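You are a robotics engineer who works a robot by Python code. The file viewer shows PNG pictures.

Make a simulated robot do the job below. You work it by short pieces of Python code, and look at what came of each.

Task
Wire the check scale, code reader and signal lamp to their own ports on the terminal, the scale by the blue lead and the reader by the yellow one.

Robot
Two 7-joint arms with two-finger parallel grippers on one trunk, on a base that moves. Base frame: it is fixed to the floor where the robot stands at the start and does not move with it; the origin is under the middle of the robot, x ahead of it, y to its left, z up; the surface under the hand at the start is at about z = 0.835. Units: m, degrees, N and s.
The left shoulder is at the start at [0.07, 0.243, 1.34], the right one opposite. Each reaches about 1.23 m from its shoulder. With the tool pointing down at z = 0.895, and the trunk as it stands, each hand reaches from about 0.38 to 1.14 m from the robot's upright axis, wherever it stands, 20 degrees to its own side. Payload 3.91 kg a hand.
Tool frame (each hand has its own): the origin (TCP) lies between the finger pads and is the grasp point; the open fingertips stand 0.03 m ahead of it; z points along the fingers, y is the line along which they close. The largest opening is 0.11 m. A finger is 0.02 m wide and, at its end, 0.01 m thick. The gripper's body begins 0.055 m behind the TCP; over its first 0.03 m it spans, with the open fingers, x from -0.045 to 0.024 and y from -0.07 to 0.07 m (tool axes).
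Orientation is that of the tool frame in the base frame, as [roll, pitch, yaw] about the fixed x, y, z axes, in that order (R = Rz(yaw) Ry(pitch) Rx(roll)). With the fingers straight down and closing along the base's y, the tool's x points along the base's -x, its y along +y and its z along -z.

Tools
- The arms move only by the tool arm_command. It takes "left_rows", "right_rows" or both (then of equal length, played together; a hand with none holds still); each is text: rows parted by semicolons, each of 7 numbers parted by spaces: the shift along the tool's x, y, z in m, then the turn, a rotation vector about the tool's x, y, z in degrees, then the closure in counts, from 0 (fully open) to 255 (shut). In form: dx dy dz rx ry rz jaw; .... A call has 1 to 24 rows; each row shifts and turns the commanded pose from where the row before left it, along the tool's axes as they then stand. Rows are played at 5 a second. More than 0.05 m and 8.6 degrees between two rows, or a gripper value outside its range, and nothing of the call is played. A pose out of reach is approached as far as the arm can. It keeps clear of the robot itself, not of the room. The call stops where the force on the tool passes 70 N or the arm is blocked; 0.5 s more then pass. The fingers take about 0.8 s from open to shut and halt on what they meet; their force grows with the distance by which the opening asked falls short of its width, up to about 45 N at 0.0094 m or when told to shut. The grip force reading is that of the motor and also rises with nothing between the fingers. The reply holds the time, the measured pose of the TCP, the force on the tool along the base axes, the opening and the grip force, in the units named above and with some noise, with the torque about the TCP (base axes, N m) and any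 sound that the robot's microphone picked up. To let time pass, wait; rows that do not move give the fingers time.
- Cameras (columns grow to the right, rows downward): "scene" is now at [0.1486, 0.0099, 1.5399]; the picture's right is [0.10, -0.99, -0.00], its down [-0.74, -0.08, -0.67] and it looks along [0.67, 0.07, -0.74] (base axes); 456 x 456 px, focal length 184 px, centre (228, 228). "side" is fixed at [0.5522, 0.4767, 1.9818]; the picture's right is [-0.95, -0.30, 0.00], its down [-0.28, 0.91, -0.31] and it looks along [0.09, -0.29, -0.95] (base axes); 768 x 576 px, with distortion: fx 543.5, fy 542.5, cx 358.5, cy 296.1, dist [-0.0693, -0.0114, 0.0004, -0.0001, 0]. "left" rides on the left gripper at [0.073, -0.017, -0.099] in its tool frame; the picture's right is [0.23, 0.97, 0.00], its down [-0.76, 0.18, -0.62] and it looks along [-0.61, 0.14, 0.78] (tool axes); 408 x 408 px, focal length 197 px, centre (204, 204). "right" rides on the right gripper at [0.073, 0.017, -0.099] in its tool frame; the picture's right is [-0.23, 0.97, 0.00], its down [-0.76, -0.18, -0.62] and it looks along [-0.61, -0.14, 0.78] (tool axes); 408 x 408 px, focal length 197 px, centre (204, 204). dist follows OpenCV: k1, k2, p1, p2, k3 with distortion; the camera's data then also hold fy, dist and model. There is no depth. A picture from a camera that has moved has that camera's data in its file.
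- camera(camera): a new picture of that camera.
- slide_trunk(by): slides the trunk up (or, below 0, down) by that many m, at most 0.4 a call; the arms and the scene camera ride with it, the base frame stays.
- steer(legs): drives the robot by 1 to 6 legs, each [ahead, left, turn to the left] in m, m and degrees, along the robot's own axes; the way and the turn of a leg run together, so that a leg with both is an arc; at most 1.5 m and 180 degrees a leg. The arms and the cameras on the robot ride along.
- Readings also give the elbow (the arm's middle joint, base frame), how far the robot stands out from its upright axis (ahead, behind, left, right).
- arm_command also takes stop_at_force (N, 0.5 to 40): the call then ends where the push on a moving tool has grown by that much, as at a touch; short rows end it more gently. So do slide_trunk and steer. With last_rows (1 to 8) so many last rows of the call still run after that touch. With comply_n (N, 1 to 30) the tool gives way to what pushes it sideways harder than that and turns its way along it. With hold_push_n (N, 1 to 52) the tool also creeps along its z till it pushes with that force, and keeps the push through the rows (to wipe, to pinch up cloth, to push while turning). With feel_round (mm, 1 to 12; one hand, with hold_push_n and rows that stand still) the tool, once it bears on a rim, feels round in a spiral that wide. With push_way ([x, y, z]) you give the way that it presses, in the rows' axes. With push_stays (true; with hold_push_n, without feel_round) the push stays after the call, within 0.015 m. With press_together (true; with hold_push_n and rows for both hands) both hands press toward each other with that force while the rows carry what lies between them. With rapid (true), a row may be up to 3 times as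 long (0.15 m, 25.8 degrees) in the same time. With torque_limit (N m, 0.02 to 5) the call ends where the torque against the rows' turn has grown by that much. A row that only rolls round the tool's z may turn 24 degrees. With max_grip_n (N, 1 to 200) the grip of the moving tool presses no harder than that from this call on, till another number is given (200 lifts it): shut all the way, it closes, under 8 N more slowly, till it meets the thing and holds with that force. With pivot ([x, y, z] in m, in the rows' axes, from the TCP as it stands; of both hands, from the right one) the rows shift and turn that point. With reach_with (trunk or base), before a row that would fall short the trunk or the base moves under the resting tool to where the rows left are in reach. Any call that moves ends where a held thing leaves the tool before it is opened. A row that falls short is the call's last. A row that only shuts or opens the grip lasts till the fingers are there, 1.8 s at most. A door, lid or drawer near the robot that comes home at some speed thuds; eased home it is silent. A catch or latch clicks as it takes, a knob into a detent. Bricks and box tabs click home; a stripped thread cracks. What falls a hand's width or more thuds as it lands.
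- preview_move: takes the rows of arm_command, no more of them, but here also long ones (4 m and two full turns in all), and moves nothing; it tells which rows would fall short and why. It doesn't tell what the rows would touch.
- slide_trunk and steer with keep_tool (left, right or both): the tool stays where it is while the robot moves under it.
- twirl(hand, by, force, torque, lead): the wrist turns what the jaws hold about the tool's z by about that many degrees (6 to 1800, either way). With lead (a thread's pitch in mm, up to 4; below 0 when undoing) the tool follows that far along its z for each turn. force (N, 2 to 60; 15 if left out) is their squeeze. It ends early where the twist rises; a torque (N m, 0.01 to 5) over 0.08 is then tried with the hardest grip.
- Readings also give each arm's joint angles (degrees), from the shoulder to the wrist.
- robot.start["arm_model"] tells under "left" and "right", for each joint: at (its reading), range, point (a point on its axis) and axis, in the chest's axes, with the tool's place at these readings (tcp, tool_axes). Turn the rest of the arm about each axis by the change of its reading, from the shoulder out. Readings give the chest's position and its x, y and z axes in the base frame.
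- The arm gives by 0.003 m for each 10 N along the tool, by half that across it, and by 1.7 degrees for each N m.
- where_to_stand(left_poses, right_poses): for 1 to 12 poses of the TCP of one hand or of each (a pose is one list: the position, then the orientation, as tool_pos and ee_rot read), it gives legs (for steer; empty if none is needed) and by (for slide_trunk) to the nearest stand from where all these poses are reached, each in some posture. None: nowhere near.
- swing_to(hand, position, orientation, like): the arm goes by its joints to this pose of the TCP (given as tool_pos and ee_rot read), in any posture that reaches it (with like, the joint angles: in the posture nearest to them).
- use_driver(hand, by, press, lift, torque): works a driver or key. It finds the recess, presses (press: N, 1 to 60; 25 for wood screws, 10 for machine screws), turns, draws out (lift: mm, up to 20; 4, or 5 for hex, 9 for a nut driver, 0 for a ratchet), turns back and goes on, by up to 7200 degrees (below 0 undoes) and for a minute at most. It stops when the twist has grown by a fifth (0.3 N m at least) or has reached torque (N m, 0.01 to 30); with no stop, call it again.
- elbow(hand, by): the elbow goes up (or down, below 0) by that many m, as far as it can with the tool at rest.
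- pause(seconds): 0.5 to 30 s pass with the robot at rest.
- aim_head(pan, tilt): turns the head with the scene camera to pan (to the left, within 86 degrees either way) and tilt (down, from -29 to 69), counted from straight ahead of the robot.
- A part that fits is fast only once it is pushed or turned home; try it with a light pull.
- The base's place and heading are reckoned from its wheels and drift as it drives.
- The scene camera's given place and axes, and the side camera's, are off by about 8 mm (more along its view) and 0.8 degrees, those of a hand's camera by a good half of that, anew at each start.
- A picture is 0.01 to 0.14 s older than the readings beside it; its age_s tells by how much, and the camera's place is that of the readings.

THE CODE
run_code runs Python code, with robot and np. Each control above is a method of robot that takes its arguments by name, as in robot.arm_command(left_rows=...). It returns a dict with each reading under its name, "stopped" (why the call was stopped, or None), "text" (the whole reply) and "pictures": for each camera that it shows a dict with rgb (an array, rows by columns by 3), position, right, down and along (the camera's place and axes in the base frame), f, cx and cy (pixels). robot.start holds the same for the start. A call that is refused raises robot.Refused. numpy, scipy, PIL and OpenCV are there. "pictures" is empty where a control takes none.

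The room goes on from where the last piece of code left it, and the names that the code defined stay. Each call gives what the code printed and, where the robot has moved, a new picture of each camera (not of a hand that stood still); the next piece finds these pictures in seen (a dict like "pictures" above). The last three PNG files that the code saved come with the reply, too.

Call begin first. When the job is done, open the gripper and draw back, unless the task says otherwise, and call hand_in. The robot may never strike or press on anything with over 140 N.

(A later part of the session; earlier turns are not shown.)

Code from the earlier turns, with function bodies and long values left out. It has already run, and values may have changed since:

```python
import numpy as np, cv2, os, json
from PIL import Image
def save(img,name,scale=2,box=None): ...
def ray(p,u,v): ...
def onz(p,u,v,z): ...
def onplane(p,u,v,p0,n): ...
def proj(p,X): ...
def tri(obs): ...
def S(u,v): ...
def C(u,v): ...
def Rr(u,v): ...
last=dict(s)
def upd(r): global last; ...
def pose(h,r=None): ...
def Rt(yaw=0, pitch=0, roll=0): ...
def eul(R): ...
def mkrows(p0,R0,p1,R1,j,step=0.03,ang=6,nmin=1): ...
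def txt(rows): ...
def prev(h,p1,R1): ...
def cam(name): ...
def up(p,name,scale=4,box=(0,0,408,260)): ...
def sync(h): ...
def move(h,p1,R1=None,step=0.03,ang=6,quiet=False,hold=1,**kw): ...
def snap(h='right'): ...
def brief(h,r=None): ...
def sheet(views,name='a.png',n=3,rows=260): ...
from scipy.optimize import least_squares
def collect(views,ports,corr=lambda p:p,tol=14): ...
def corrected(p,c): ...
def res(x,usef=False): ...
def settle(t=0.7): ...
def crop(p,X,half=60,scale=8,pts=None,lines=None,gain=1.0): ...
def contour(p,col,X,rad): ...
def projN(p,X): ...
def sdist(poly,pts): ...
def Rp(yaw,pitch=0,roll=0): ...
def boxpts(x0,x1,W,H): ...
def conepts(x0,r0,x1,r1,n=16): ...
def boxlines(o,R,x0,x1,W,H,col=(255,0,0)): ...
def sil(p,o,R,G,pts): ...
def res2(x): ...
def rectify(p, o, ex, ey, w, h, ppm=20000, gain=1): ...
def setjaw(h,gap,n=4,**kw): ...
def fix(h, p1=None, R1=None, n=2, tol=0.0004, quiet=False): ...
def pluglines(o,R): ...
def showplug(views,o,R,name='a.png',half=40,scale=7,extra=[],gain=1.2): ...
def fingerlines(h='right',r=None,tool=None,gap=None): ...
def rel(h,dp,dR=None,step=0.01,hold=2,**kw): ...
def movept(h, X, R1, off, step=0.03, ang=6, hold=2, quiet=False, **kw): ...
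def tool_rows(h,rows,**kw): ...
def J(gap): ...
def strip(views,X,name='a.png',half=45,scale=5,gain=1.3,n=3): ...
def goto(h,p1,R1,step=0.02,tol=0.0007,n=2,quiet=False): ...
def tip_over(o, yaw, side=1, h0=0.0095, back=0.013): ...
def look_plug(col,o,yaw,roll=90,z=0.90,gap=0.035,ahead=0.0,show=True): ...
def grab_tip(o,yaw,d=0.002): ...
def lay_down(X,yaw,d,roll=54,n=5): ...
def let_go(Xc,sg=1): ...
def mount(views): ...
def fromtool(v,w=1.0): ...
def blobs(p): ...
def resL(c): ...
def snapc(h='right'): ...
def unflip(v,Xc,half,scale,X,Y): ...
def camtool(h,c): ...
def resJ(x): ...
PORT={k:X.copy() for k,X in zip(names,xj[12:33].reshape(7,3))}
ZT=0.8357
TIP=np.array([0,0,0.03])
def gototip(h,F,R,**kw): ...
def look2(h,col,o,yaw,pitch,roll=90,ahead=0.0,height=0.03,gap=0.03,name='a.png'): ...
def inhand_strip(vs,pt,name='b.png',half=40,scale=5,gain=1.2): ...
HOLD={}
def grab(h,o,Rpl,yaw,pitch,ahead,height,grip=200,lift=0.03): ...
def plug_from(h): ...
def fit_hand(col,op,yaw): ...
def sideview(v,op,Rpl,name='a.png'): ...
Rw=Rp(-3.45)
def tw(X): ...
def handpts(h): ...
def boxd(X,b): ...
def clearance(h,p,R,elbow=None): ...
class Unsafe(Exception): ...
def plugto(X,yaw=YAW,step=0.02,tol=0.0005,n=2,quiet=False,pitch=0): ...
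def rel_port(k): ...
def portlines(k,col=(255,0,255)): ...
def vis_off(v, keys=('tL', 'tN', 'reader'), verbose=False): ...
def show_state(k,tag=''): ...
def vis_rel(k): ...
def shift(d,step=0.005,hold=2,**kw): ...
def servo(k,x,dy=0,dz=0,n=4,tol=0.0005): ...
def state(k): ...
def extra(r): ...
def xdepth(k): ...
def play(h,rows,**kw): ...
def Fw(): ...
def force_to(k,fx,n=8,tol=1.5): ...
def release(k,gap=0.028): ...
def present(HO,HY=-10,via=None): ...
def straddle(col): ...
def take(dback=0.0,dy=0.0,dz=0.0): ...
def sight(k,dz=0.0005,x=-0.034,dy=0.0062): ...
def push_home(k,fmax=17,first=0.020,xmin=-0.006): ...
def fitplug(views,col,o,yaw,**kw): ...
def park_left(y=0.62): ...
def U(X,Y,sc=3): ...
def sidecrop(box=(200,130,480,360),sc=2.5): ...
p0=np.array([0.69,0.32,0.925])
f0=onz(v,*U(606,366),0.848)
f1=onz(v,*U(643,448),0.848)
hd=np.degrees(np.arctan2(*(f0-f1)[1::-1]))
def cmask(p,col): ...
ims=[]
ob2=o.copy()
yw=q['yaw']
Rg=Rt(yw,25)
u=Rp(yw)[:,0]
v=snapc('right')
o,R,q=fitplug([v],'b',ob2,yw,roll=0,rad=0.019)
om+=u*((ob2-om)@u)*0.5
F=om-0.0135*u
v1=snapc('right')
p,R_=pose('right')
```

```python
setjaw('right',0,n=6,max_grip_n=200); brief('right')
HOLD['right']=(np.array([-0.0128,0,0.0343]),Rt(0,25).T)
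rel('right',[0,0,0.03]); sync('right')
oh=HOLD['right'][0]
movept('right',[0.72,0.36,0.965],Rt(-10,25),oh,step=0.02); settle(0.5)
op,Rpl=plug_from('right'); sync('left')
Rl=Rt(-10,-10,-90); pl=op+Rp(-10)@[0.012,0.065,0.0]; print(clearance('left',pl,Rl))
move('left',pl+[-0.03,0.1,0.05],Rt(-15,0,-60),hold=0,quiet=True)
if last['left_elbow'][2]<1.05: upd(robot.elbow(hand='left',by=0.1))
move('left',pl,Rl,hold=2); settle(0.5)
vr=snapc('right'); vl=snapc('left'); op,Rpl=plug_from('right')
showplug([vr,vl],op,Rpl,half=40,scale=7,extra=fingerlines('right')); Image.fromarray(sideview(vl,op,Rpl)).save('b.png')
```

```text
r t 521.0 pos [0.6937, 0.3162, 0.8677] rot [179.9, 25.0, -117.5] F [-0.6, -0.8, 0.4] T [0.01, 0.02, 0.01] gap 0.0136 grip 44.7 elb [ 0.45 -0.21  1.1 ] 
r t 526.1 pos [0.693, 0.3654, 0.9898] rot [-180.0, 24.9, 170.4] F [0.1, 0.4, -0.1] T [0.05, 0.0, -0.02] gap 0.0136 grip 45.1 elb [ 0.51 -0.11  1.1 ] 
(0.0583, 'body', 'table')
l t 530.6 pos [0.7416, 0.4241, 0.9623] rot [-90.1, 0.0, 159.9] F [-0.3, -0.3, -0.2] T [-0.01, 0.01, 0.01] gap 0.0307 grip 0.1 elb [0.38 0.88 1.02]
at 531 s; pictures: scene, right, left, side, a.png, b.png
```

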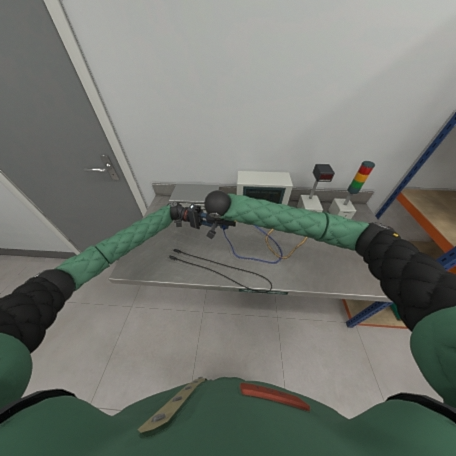

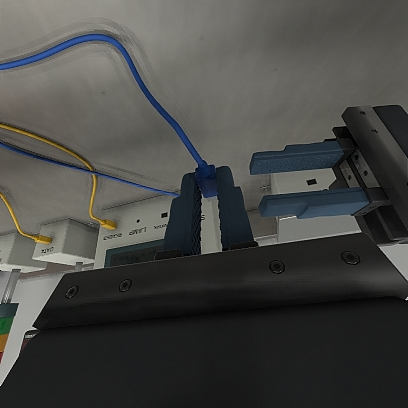

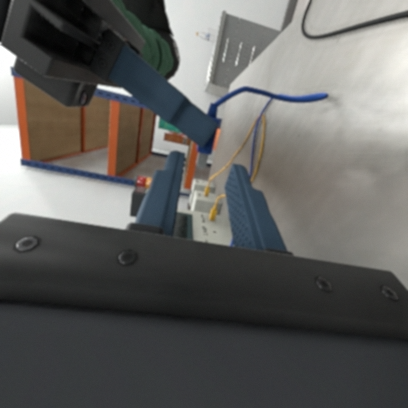

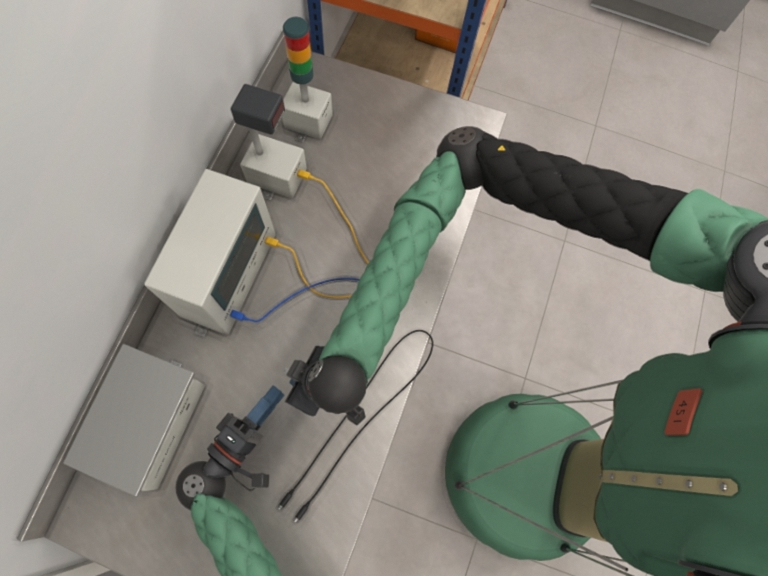

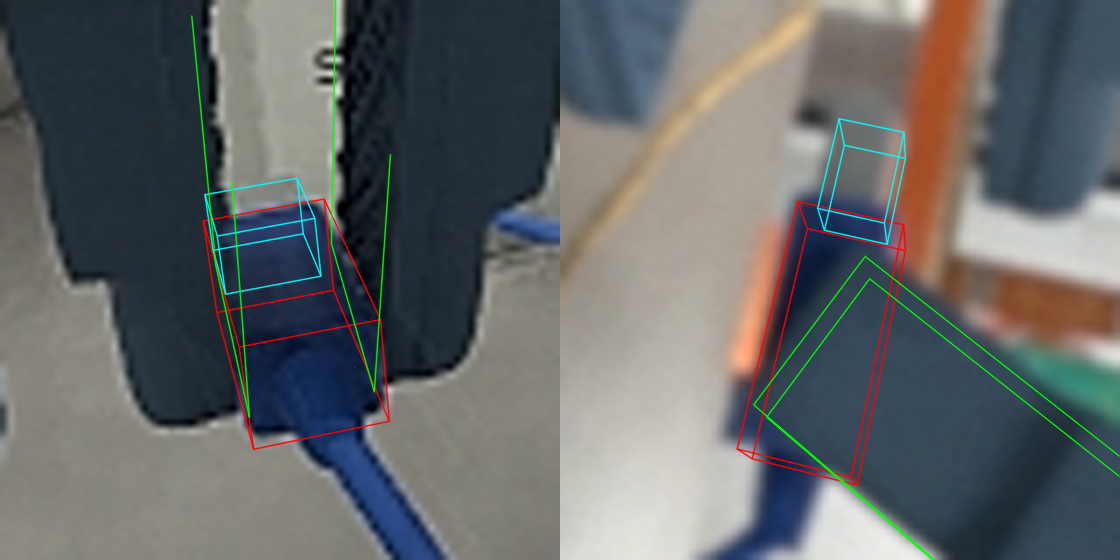

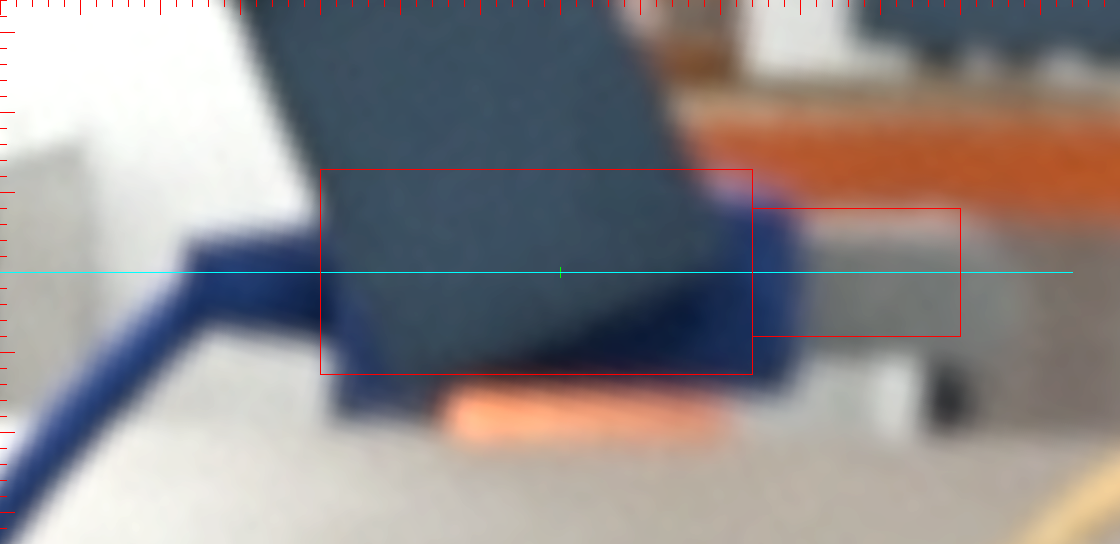

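```python
HOLD['right']=(HOLD['right'][0]+HOLD['right'][1]@[0.0012,0,0],HOLD['right'][1])
sync('left'); p,R=pose('left')
move('left',p+[-0.04,0.12,0.07],hold=0,quiet=True)
move('left',[0.55,0.88,1.08],Rt(-20,10,-10),hold=1)
v,e,o_=sight('scale',dz=0.0005,dy=0.0065)
```

```text
l t 536.6 pos [0.5499, 0.8797, 1.0792] rot [-169.6, 9.5, 162.0] F [-0.5, 0.3, 0.6] T [-0.01, 0.02, 0.04] gap 0.0307 grip 0.1 elb [0.08 1.12 1.37] 
r t 541.8 pos [0.8514, 0.4882, 0.9111] rot [179.7, 25.0, 176.4] F [0.4, 0.4, 0.2] T [-0.01, 0.01, 0.01] gap 0.0136 grip 44.5 elb [0.55 0.03 1.1 ] 
Traceback (most recent call last):
  File "code72", line 6, in <module>
    v,e,o_=sight('scale',dz=0.0005,dy=0.0065)
           ~~~~~^^^^^^^^^^^^^^^^^^^^^^^^^^^^^
  File "code53", line 9, in sight
    v=snapc('right'); e,a=rel_port(k); o_=vis_off(v,NB[k]+(k,)); print(np.round(e*1000,1),np.round(a,1),[(n,np.round(d*1000,1)) for n,d in o_])
                                          ~~~~~~~^^^^^^^^^^^^^^
  File "code45", line 6, in vis_off
    uv=proj(v,PORT[k]); d=np.linalg.norm(B[:,:2]-uv,axis=1); j=d.argmin()
                                                               ~~~~~~~~^^
ValueError: attempt to get argmin of an empty sequence
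at 542 s; pictures: scene, right, left, side
```

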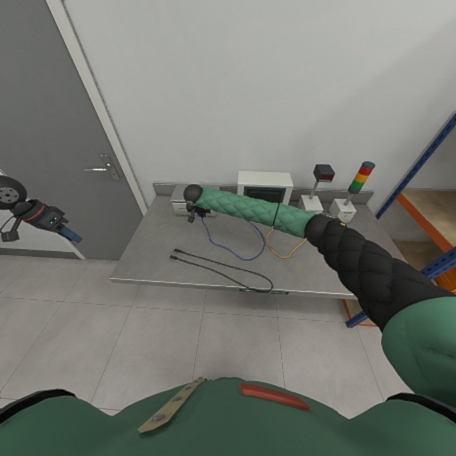

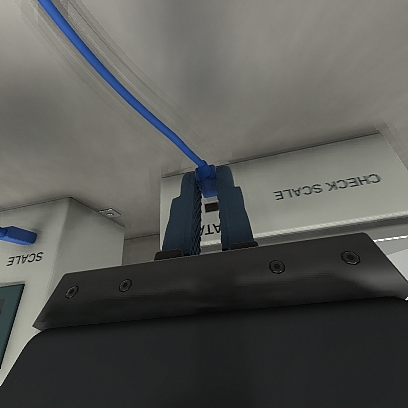

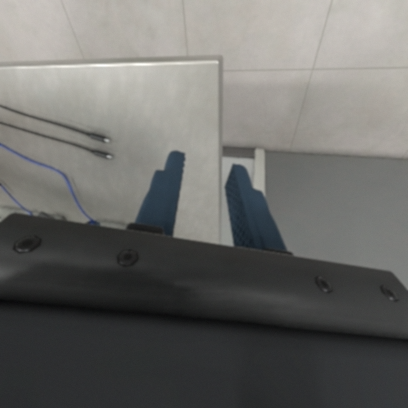

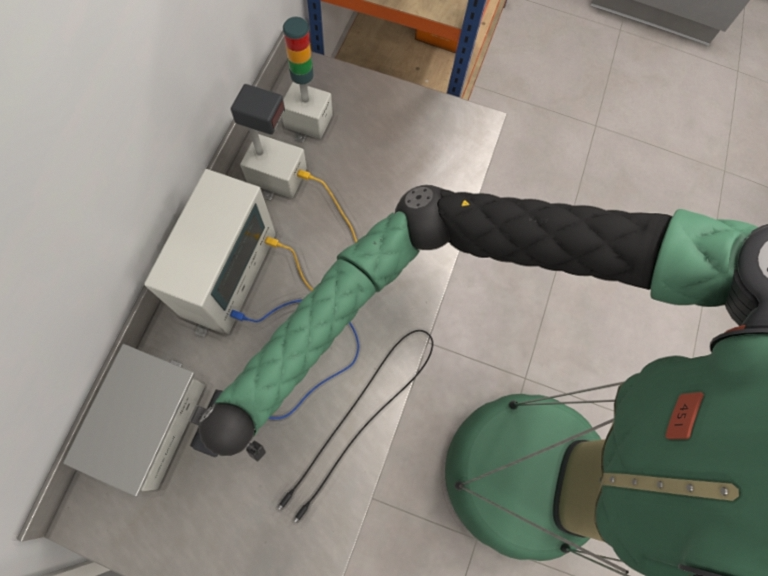

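```python
_vo=vis_off
def vis_off(v,keys=(),verbose=False):
    return _vo(v,keys) if len(blobs(v)) else []
v=snapc('right'); e,a=rel_port('scale'); print(np.round(e*1000,1),a)
op,Rpl=plug_from('right'); showplug([v],op,Rpl,half=45,scale=9,extra=portlines('scale'))
Image.fromarray(rectify(v,PORT['scale'],-Rw[:,1],[0,0,1],0.024,0.024,25000,1.3)).save('b.png')
```

```text
[-32.3   5.7  -0.2] [ 0.1816  0.1999 -0.0655]
at 542 s; pictures: a.png, b.png
```

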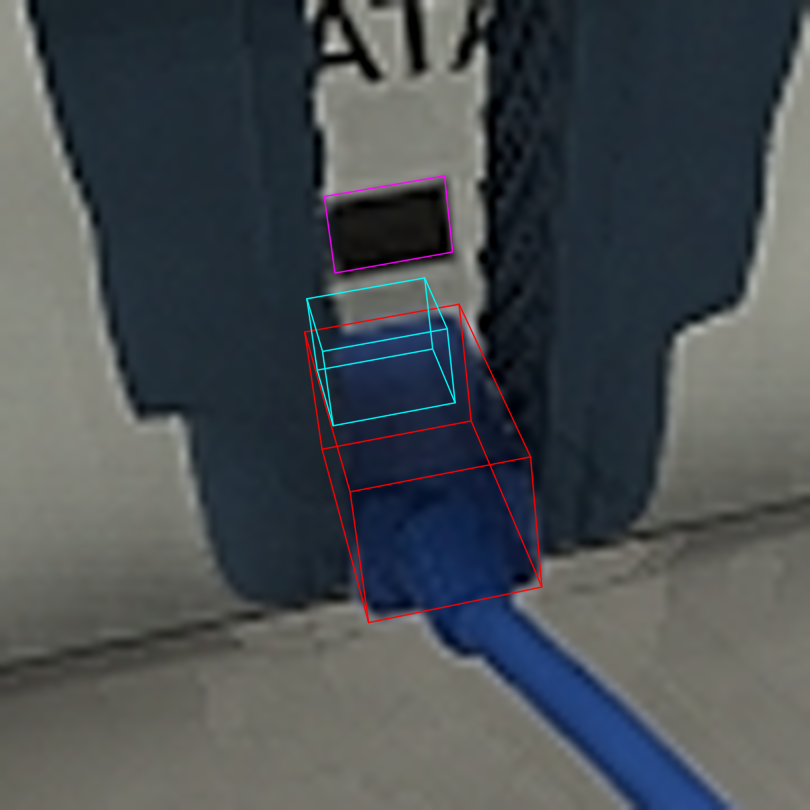

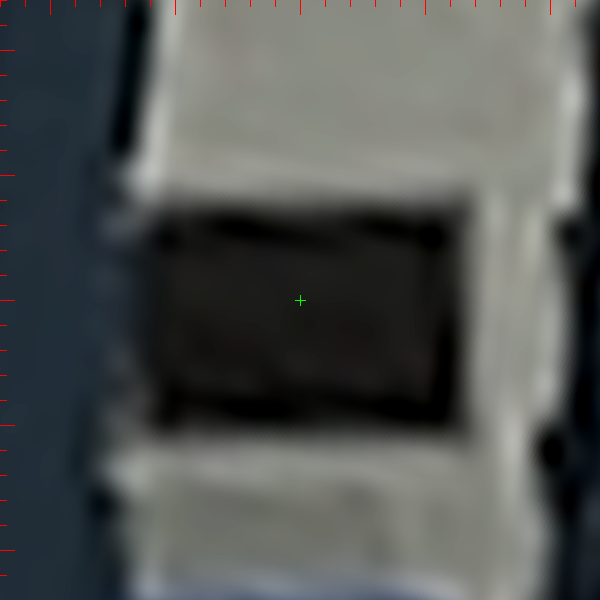

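```python
shift([0.015,-0.0058,0.0],hold=3); state('scale')
ok=push_home('scale')
v=state('scale'); op,Rpl=plug_from('right'); showplug([v],op,Rpl,half=45,scale=9,extra=portlines('scale'))
```

```text
plug face rel port mm [-17.9   0.1   0.4] ang [ 0.2 -0.1 -0.2] F [-0.   0.1  0.2] T [0.0, 0.0, 0.0] gap 0.0136
NOTE stopped in row 19 (right hand): the force on the tool changed by as much as was asked; the commanded pose now lies on the row's line, as far along as the tool got
plug face rel port mm [-5.   0.1  0.1] ang [-0.1  0.3 -0.2] F [ 0.6 -0.4 -1.9] T [-0.02, 0.02, 0.02] gap 0.0136
0 [-5.   0.1  0.1] [-0.4 -0.8  0.3] [0.0, 0.02, 0.01]
1 [-5.   0.2  0.2] [-4.1 -1.9 -1.3] [-0.02, 0.08, 0.01]
2 [-5.   0.2  0.2] [-7.2 -1.   0.4] [-0.01, 0.19, -0.07]
3 [-4.9  0.1  0.3] [-12.5  -1.6   0.8] [-0.02, 0.3, -0.01]
NOTE heard: snap
4 [-2.5 -0.6  0.9] [-9.2 -2.   0.1] [-0.02, 0.26, -0.06]
5 [-2.2 -0.6  0.9] [-9.2 -0.6 -1.8] [-0.02, 0.24, -0.04]
6 [-2.3  0.1  0.2] [-9.7 -2.1 -0.4] [0.0, 0.27, -0.05]
7 [-2.1  0.2  0.3] [-13.1  -3.   -0.2] [-0.03, 0.36, -0.06]
8 [-2.1  0.3  0.3] [-16.9  -5.3  -1. ] [-0.1, 0.43, -0.09]
9 [-2.1  0.3  0.3] [-17.   -3.3  -0.3] [-0.09, 0.41, -0.09]
snapped True
plug face rel port mm [-2.1  0.3  0.3] ang [-0.2  1.  -0.2] F [-17.   -3.3  -0.3] T [-0.09, 0.41, -0.09] gap 0.0136
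at 558 s; pictures: scene, right, side, a.png
```

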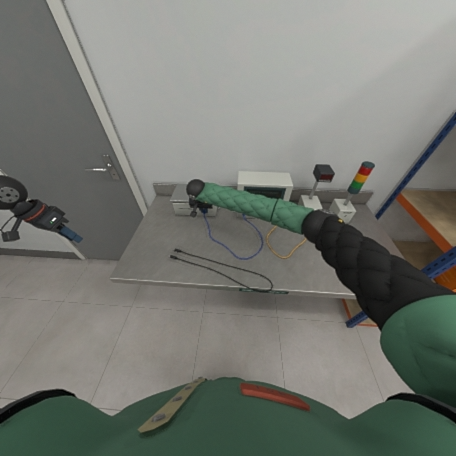

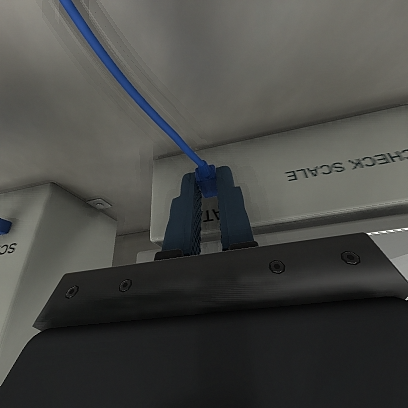

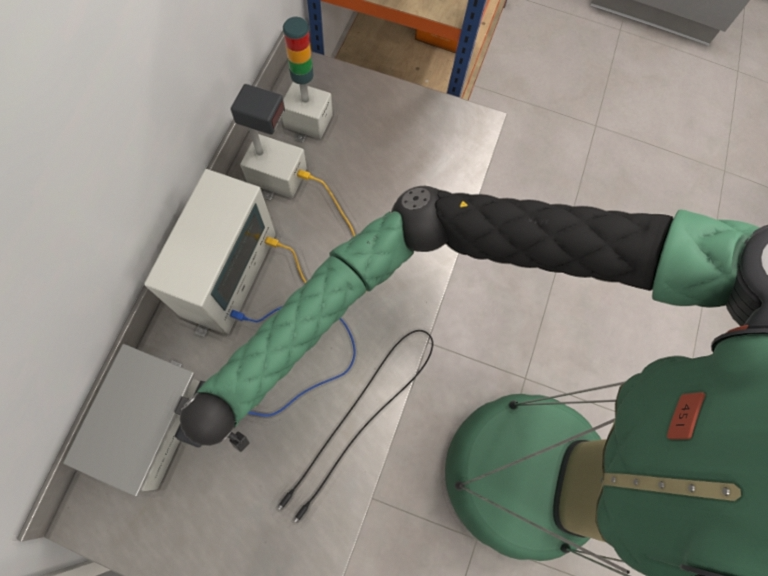

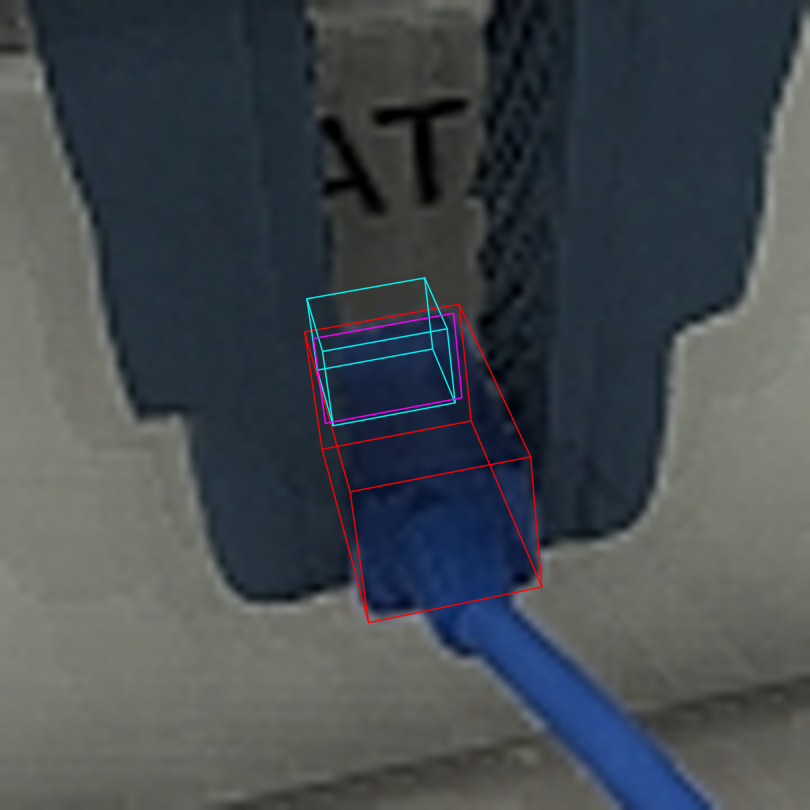

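```python
force_to('scale',5); state('scale'); force_to('scale',-3)
v=release('scale'); showplug([v],PORT['scale'],Rw,name='b.png',half=45,scale=7)
move('right',[0.78,0.50,0.97],Rt(0,15),hold=0)
KV=[]
for p,o_ in [([0.70,0.60,0.93],(20,0,0)),([0.68,0.61,0.915],(65,0,0))]:
    move('right',p,Rt(*o_),hold=2); settle(); KV.append(snapc('right'))
Image.fromarray(np.hstack([np.ascontiguousarray(crop(v,[0.655,0.595,0.84],65,5,gain=1.3)[0][::-1,::-1]) for v in KV])).save('a.png')
```

```text
[-2.   0.1  0.3] [-13.9  -1.9  -0.9]
   [-2.1  0.1  0.3] [-10.4  -3.2  -1.2]
   [-2.1  0.1  0.2] [-7.2 -3.  -1.5]
   [-2.2  0.1  0.2] [-1.5 -0.6 -1.3]
   [-2.1  0.2  0.2] [ 2.5 -0.  -0.3]
   [-2.1  0.2  0.1] [ 4.9 -0.5 -0.5]
plug face rel port mm [-2.1  0.2  0.1] ang [-0.  -0.1 -0.4] F [ 4.9 -0.5 -0.5] T [0.03, -0.11, 0.0] gap 0.0136
   [-2.2  0.1  0.1] [ 2.2 -2.6  0.1]
   [-2.2  0.2  0.2] [-0.6 -3.3  0.6]
   [-2.2  0.2  0.2] [-3.5 -4.6 -0.2]
r t 567.3 pos [0.8815, 0.4811, 0.9117] rot [-179.5, 24.5, 176.3] F [0.3, 0.3, 0.2] T [-0.02, 0.01, -0.05] gap 0.0276 grip 0.0 elb [0.56 0.04 1.11] 
r t 568.9 pos [0.8733, 0.4815, 0.9438] rot [179.9, 24.9, 176.0] F [0.1, 0.8, 0.6] T [-0.02, -0.01, 0.01] gap 0.0276 grip 0.0 elb [0.57 0.03 1.12] 
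r t 570.6 pos [0.7813, 0.4997, 0.9687] rot [179.3, 15.7, -180.0] F [0.4, -0.4, -0.2] T [0.01, -0.03, 0.0] gap 0.0276 grip 0.0 elb [0.56 0.02 1.12] 
r t 572.5 pos [0.7004, 0.599, 0.9291] rot [179.6, 0.5, -159.8] F [0.2, -0.8, 0.7] T [-0.01, -0.01, 0.03] gap 0.0276 grip 0.0 elb [0.55 0.11 1.1 ] 
r t 575.6 pos [0.68, 0.6077, 0.9143] rot [-179.6, 0.6, -114.8] F [0.1, -0.5, -0.1] T [-0.01, -0.01, 0.04] gap 0.0276 grip 0.1 elb [0.57 0.11 1.12]
at 576 s; pictures: scene, right, side, b.png, a.png
```

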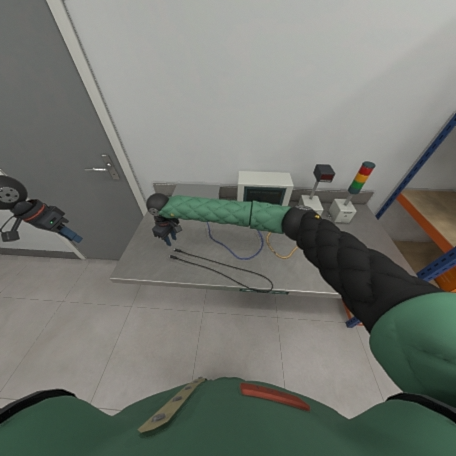

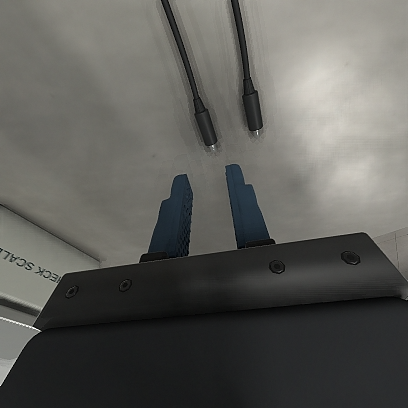

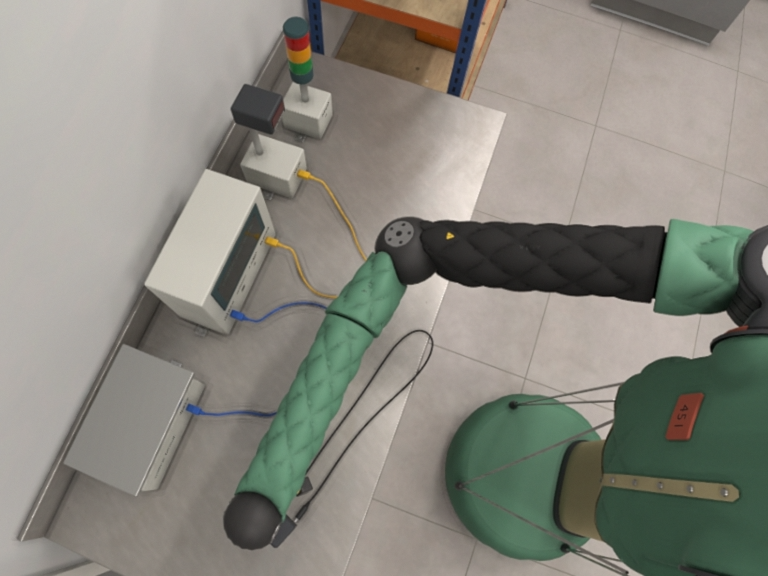

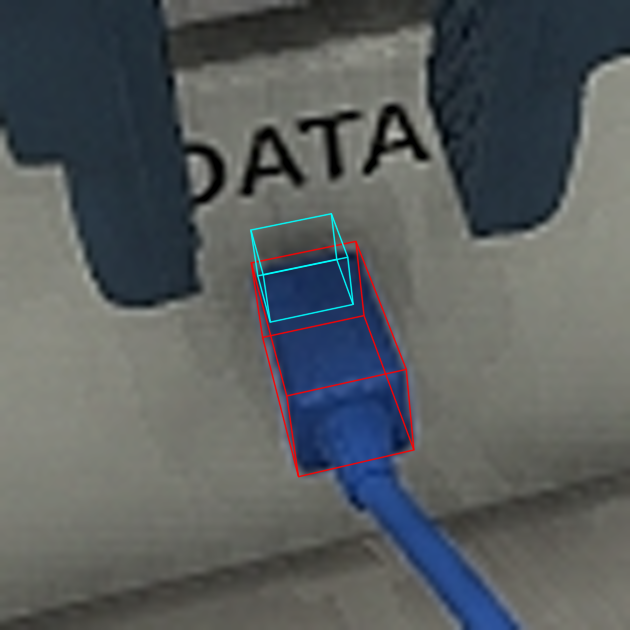

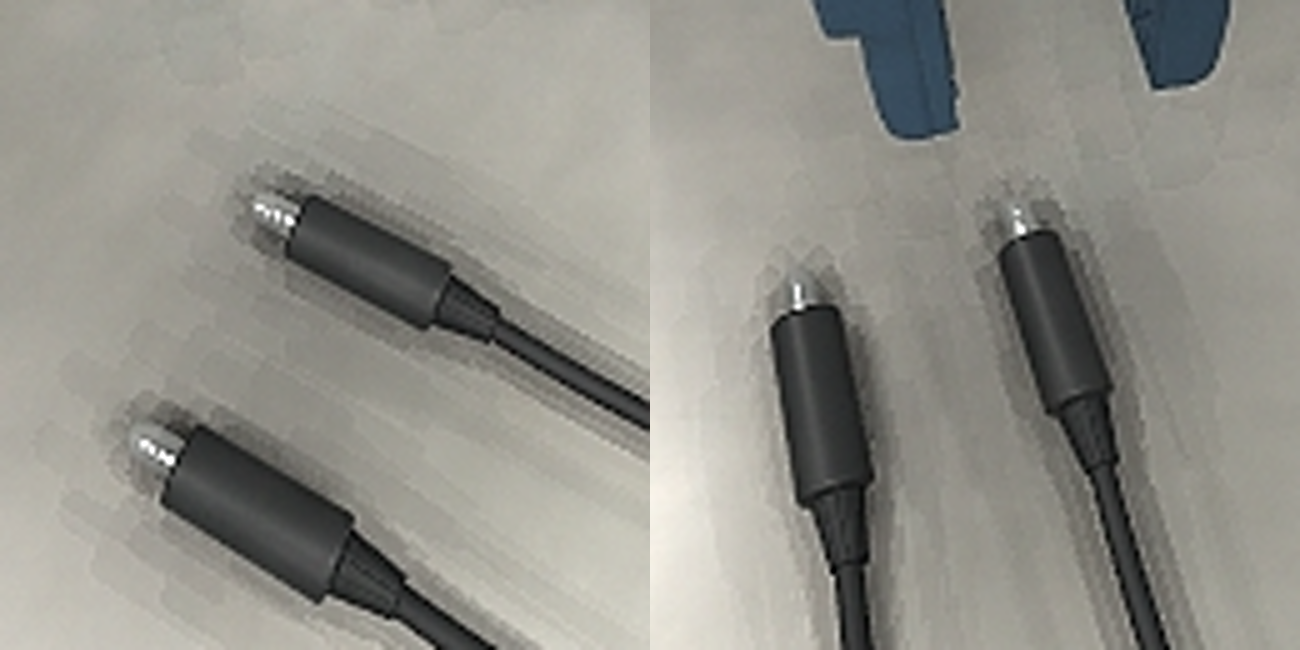

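```python
_cm=cmask
def cmask(p,col):
    if col!='k': return _cm(p,col)
    im=p['rgb'].astype(float); g=im.mean(2)
    bg=cv2.GaussianBlur(cv2.morphologyEx(g,cv2.MORPH_CLOSE,np.ones((31,31))),(0,0),4)
    return np.clip((0.9*bg-g)/(0.9*bg-0.33*bg+1e-3),0,1)*((im[...,2]-im[...,0])<9)
def silk(p,o,R,G,pts):
    L,r,Lc,r0,r1,rc=G
    return np.minimum.reduce([sdist(projN(p,P@R.T+o),pts) for P in (conepts(0,r,-L,r,24),conepts(-L,r0,-L-Lc,r1),conepts(-L-Lc,rc,-L-Lc-0.03,rc))])
GK=np.array([0.027,0.0055,0.011,0.0042,0.0027,0.002])
def fitk(views,o,yaw,free=('x','y','yaw'),pitch=0,freeG=False,rad=0.021):
    global GK
    q0=dict(x=o[0],y=o[1],z=o[2],yaw=yaw,pitch=pitch); G=GK.copy()
    for it in range(2):
        R=Rp(q0['yaw'],q0['pitch']); c=np.array([q0['x'],q0['y'],q0['z']])-0.016*R[:,0]
        cs=[contour(p,'k',c,rad) for p in views]
        def f(vv):
            q=dict(q0); q.update(zip(free,vv)); g=vv[len(free):] if freeG else G
            return np.concatenate([silk(p,np.array([q['x'],q['y'],q['z']]),Rp(q['yaw'],q['pitch']),g,pts) for p,pts in zip(views,cs) if len(pts)])
        so=least_squares(f,[q0[k] for k in free]+(list(G) if freeG else []),loss='cauchy',f_scale=2.0 if it==0 else 0.6,x_scale=[0.001 if k in 'xyz' else 2 for k in free]+([0.001]*6 if freeG else []))
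        q0.update(zip(free,so.x))
        if freeG: G=so.x[len(free):]
    o=np.array([q0['x'],q0['y'],q0['z']]); print('k',o,np.round([q0['yaw'],q0['pitch']],1),'res',np.round(np.median(abs(so.fun)),2),len(so.fun),G if freeG else '')
    return o,Rp(q0['yaw'],q0['pitch']),q0,G
def cyllines(o,R,x0,x1,r,col):
    a=np.arange(17)*2*np.pi/16; L=[]
    for x in (x0,x1):
        P=np.c_[np.full(17,x),r*np.cos(a),r*np.sin(a)]@R.T+o; L+=[(P[i],P[i+1],col) for i in range(16)]
    for s_ in (-1,1): L.append((o+R@[x0,s_*r,0],o+R@[x1,s_*r,0],col))
    return L
def klines(o,R): return cyllines(o,R,-GK[0],0,GK[1],(255,0,0))+cyllines(o,R,0,0.0095,0.00275,(0,255,255))
def showk(views,o,R,name='a.png',half=35,scale=8,extra=[],gain=1.4):
    im=np.hstack([np.ascontiguousarray(crop(v,o-0.008*R[:,0],half,scale,lines=klines(o,R)+extra,gain=gain)[0][::-1,::-1]) for v in views])
    if name: Image.fromarray(im).save(name)
    return im
Xc=[0.655,0.595,0.84]
k1=tri([(KV[0],*unflip(KV[0],Xc,65,5,298,225)),(KV[1],*unflip(KV[1],Xc,65,5,1027-650,243))])[0]
k2=tri([(KV[0],*unflip(KV[0],Xc,65,5,180,462)),(KV[1],*unflip(KV[1],Xc,65,5,803-650,317))])[0]
print(k1,k2); Gs=[];KP=[];ims=[]
for kk in (k1,k2):
    o,R,q,G=fitk(KV,np.r_[kk[:2],ZT+0.0055],66,freeG=True); Gs.append(G)
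GK=np.mean(Gs,0); print(GK)
for kk in (k1,k2):
    o,R,q,G=fitk(KV,np.r_[kk[:2],ZT+GK[1]],66); KP.append((o,q['yaw'])); ims.append(showk(KV,o,R,None))
Image.fromarray(np.vstack(ims)).save('a.png')
```

```text
[0.6716 0.6021 0.8373] [0.6328 0.6149 0.8385]
k [0.6708 0.6016 0.8412] [71.5  0. ] res 0.34 277 [ 0.0285  0.006   0.025   0.0047 -0.      0.002 ]
k [0.6331 0.6146 0.8412] [71.3  0. ] res 0.25 307 [0.0285 0.0061 0.0056 0.0043 0.0037 0.0031]
[0.0285 0.0061 0.0153 0.0045 0.0019 0.0025]
k [0.6706 0.6015 0.8418] [71.4  0. ] res 0.38 277 
k [0.6331 0.6145 0.8418] [71.3  0. ] res 0.3 310
at 576 s; pictures: a.png
```

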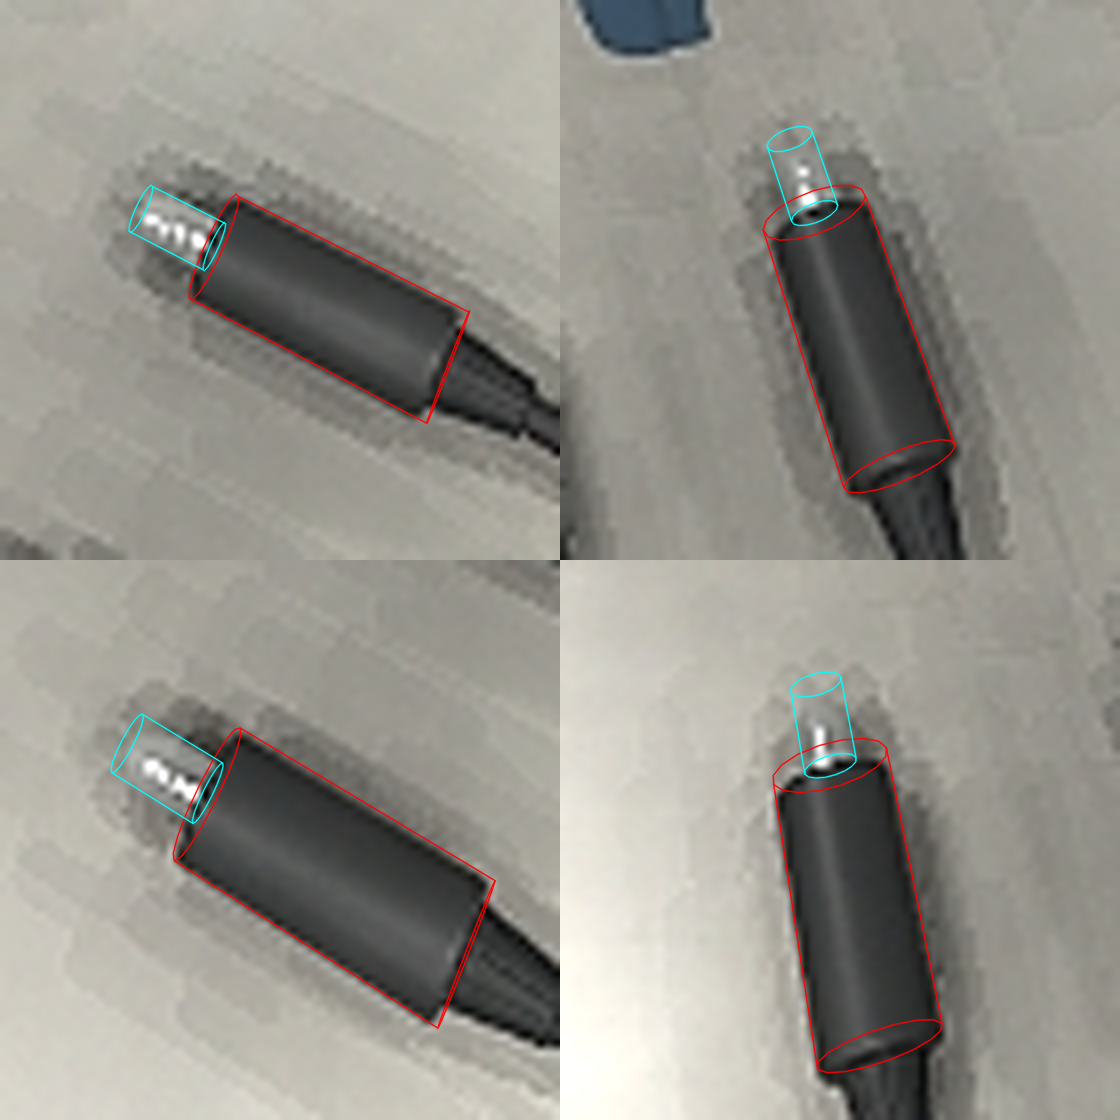

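```python
GK=np.array([0.0275,0.006,0.011,0.0044,0.0028,0.0022])
def grab_k(o0,yw,pitch=24,Fx=-0.015):
    Rg=Rt(yw,pitch); u=Rp(yw)[:,0]; l=Rp(yw)[:,1]
    if abs(last['right_finger_gap']-0.028)>0.003: setjaw('right',0.028,n=3)
    F=o0+Fx*u; F[2]=ZT+0.03
    gototip('right',F,Rg,n=0,quiet=True); settle(0.5); v=snapc('right')
    o,R,q,_=fitk([v],o0,yw); print(o-o0)
    om=o0+l*np.clip((o-o0)@l,-0.004,0.004)*0.7
    F=om+Fx*u; F[2]=ZT+0.012; move('right',F-Rg@TIP,step=0.01,quiet=True)
    F[2]=ZT+0.0005; r=move('right',F-Rg@TIP,step=0.001,stop_at_force=2.5,hold=0,quiet=True)
    rel('right',[0,0,0.0008]); brief('right'); v1=snapc('right')
    p,R_=pose('right'); oh=R_.T@(om-p); print('plug in tool',oh)
    setjaw('right',0,n=6,max_grip_n=200); brief('right'); v2=snapc('right')
    th=np.radians(pitch); Z=0.006-0.01*np.sin(th)-0.0006
    og=np.array([-(-Fx*np.cos(th)+Z*np.sin(th)),0,0.03-Fx*np.sin(th)-Z*np.cos(th)]); print('geom',og)
    oh=(oh+2*og)/3; oh[1]=0; HOLD['right']=(oh,Rt(0,pitch).T)
    rel('right',[0,0,0.03]); v3=snapc('right')
    ims=[showk([v1],om,Rp(yw),None,scale=6)]
    for vv in (v2,v3):
        p,R_=vv['tool']; ims.append(showk([vv],p+R_@oh,R_@HOLD['right'][1],None,scale=6))
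    Image.fromarray(np.hstack(ims)).save('a.png'); sync('right')
grab_k(*KP[0])
```

```text
k [0.6704 0.6014 0.8418] [70.8  0. ] res 0.2 145 
[-0.0003 -0.0001  0.    ]
NOTE stopped in row 11 (right hand): the force on the tool changed by as much as was asked; the commanded pose now lies on the row's line, as far along as the tool got
r t 583.0 pos [0.6608, 0.5759, 0.8675] rot [179.6, 23.7, -108.7] F [-0.4, -0.4, 0.6] T [0.0, 0.02, -0.01] gap 0.0276 grip 0.1 elb [0.54 0.01 1.08] 
plug in tool [-0.0148 -0.0012  0.0346]
r t 584.8 pos [0.6614, 0.5747, 0.8675] rot [179.8, 24.1, -108.7] F [-0.2, 0.6, 1.9] T [0.02, 0.0, -0.02] gap 0.0107 grip 44.8 elb [0.54 0.   1.08] 
geom [-0.0142  0.      0.0349]
at 586 s; pictures: scene, right, side, a.png
```

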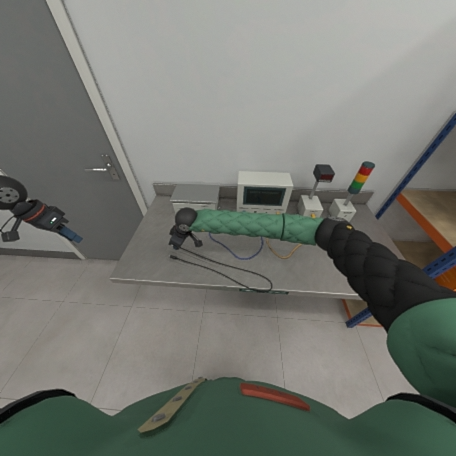

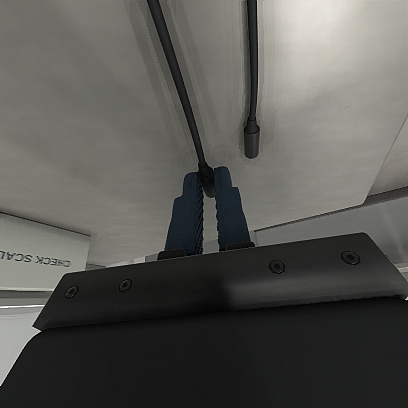

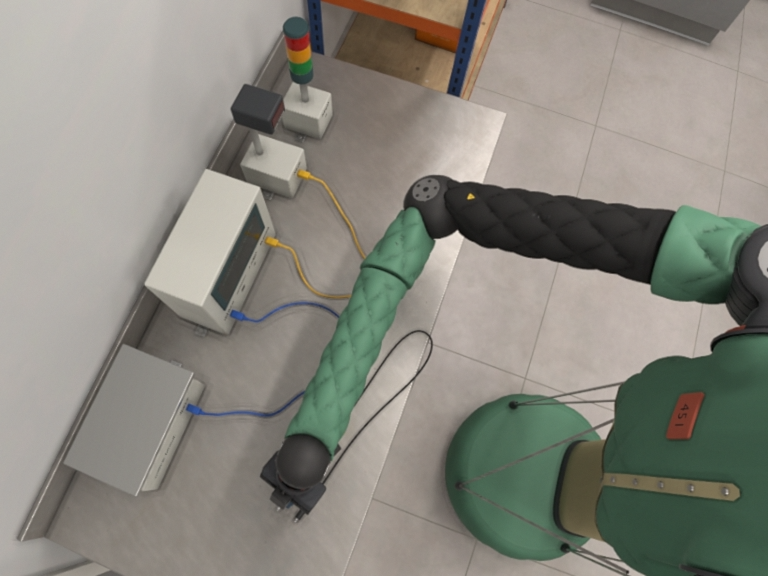

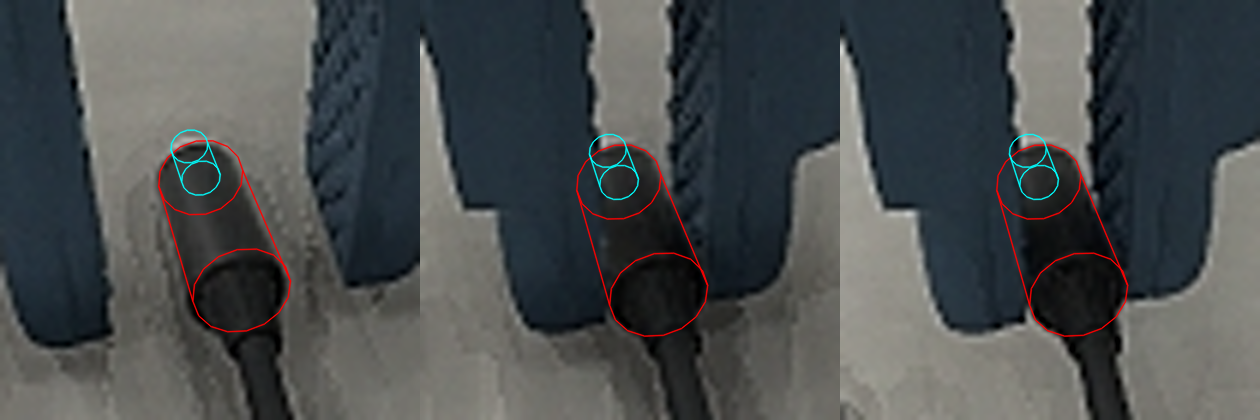

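```python
def sideviewk(v,op,Rpl):
    im=rectify(v,op-0.012*Rpl[:,0],Rpl[:,0],Rpl[:,2],0.07,0.034,16000,1.3)
    H,W=im.shape[:2]; f=lambda x,z:(int(W/2+(x+0.012)*16000),int(H/2-z*16000))
    cv2.line(im,f(-0.05,0),f(0.02,0),(0,255,255),1)
    cv2.rectangle(im,f(0,0.00275),f(0.0095,-0.00275),(255,0,0),1); cv2.rectangle(im,f(-0.0275,0.006),f(0,-0.006),(255,0,0),1)
    p,R=pose('right'); P=[((p+R@[x,0.016,z])) for x,z in ((0.01,0.01),(0.01,0.03),(-0.01,0.03),(-0.01,0.01))]
    Q=[(onplane(v,*proj(v,a),op,Rpl[:,1])-op)@Rpl for a in P]
    for i in range(3): cv2.line(im,f(Q[i][0],Q[i][2]),f(Q[i+1][0],Q[i+1][2]),(0,255,0),1)
    return im
def left_side_look(yaw=-10):
    op,Rpl=plug_from('right'); sync('left')
    Rl=Rt(yaw,-10,-90); pl=op+Rp(yaw)@[0.012,0.065,0.0]; print(clearance('left',pl,Rl))
    move('left',pl+[-0.03,0.1,0.05],Rt(yaw-5,0,-60),hold=0,quiet=True)
    if last['left_elbow'][2]<1.05: upd(robot.elbow(hand='left',by=0.1))
    move('left',pl,Rl,hold=2); settle(0.5)
    vr=snapc('right'); vl=snapc('left'); op,Rpl=plug_from('right')
    showk([vr],op,Rpl); Image.fromarray(sideviewk(vl,op,Rpl)).save('b.png')
oh=HOLD['right'][0]
movept('right',[0.69,0.56,0.95],Rt(60,24),oh,step=0.02,hold=0)
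movept('right',[0.73,0.30,1.0],Rt(-10,24),oh,step=0.02); settle(0.5)
left_side_look()
```

```text
r t 587.7 pos [0.6755, 0.537, 0.976] rot [179.6, 23.9, -119.7] F [0.1, 0.1, 0.2] T [-0.01, -0.01, -0.01] gap 0.0107 grip 45.2 elb [ 0.55 -0.03  1.13] 
r t 591.5 pos [0.7067, 0.3055, 1.0235] rot [-179.9, 23.8, 170.5] F [0.5, 0.0, 0.2] T [-0.02, -0.01, 0.02] gap 0.0107 grip 45.0 elb [ 0.5  -0.16  1.12] 
(0.0534, 'wrist', 'scale')
l t 599.2 pos [0.7566, 0.3598, 1.0003] rot [-90.0, -0.3, 159.7] F [0.2, -0.1, -1.4] T [0.0, 0.01, -0.01] gap 0.0307 grip 0.1 elb [0.39 0.81 0.97]
at 600 s; pictures: scene, right, left, side, a.png, b.png
```

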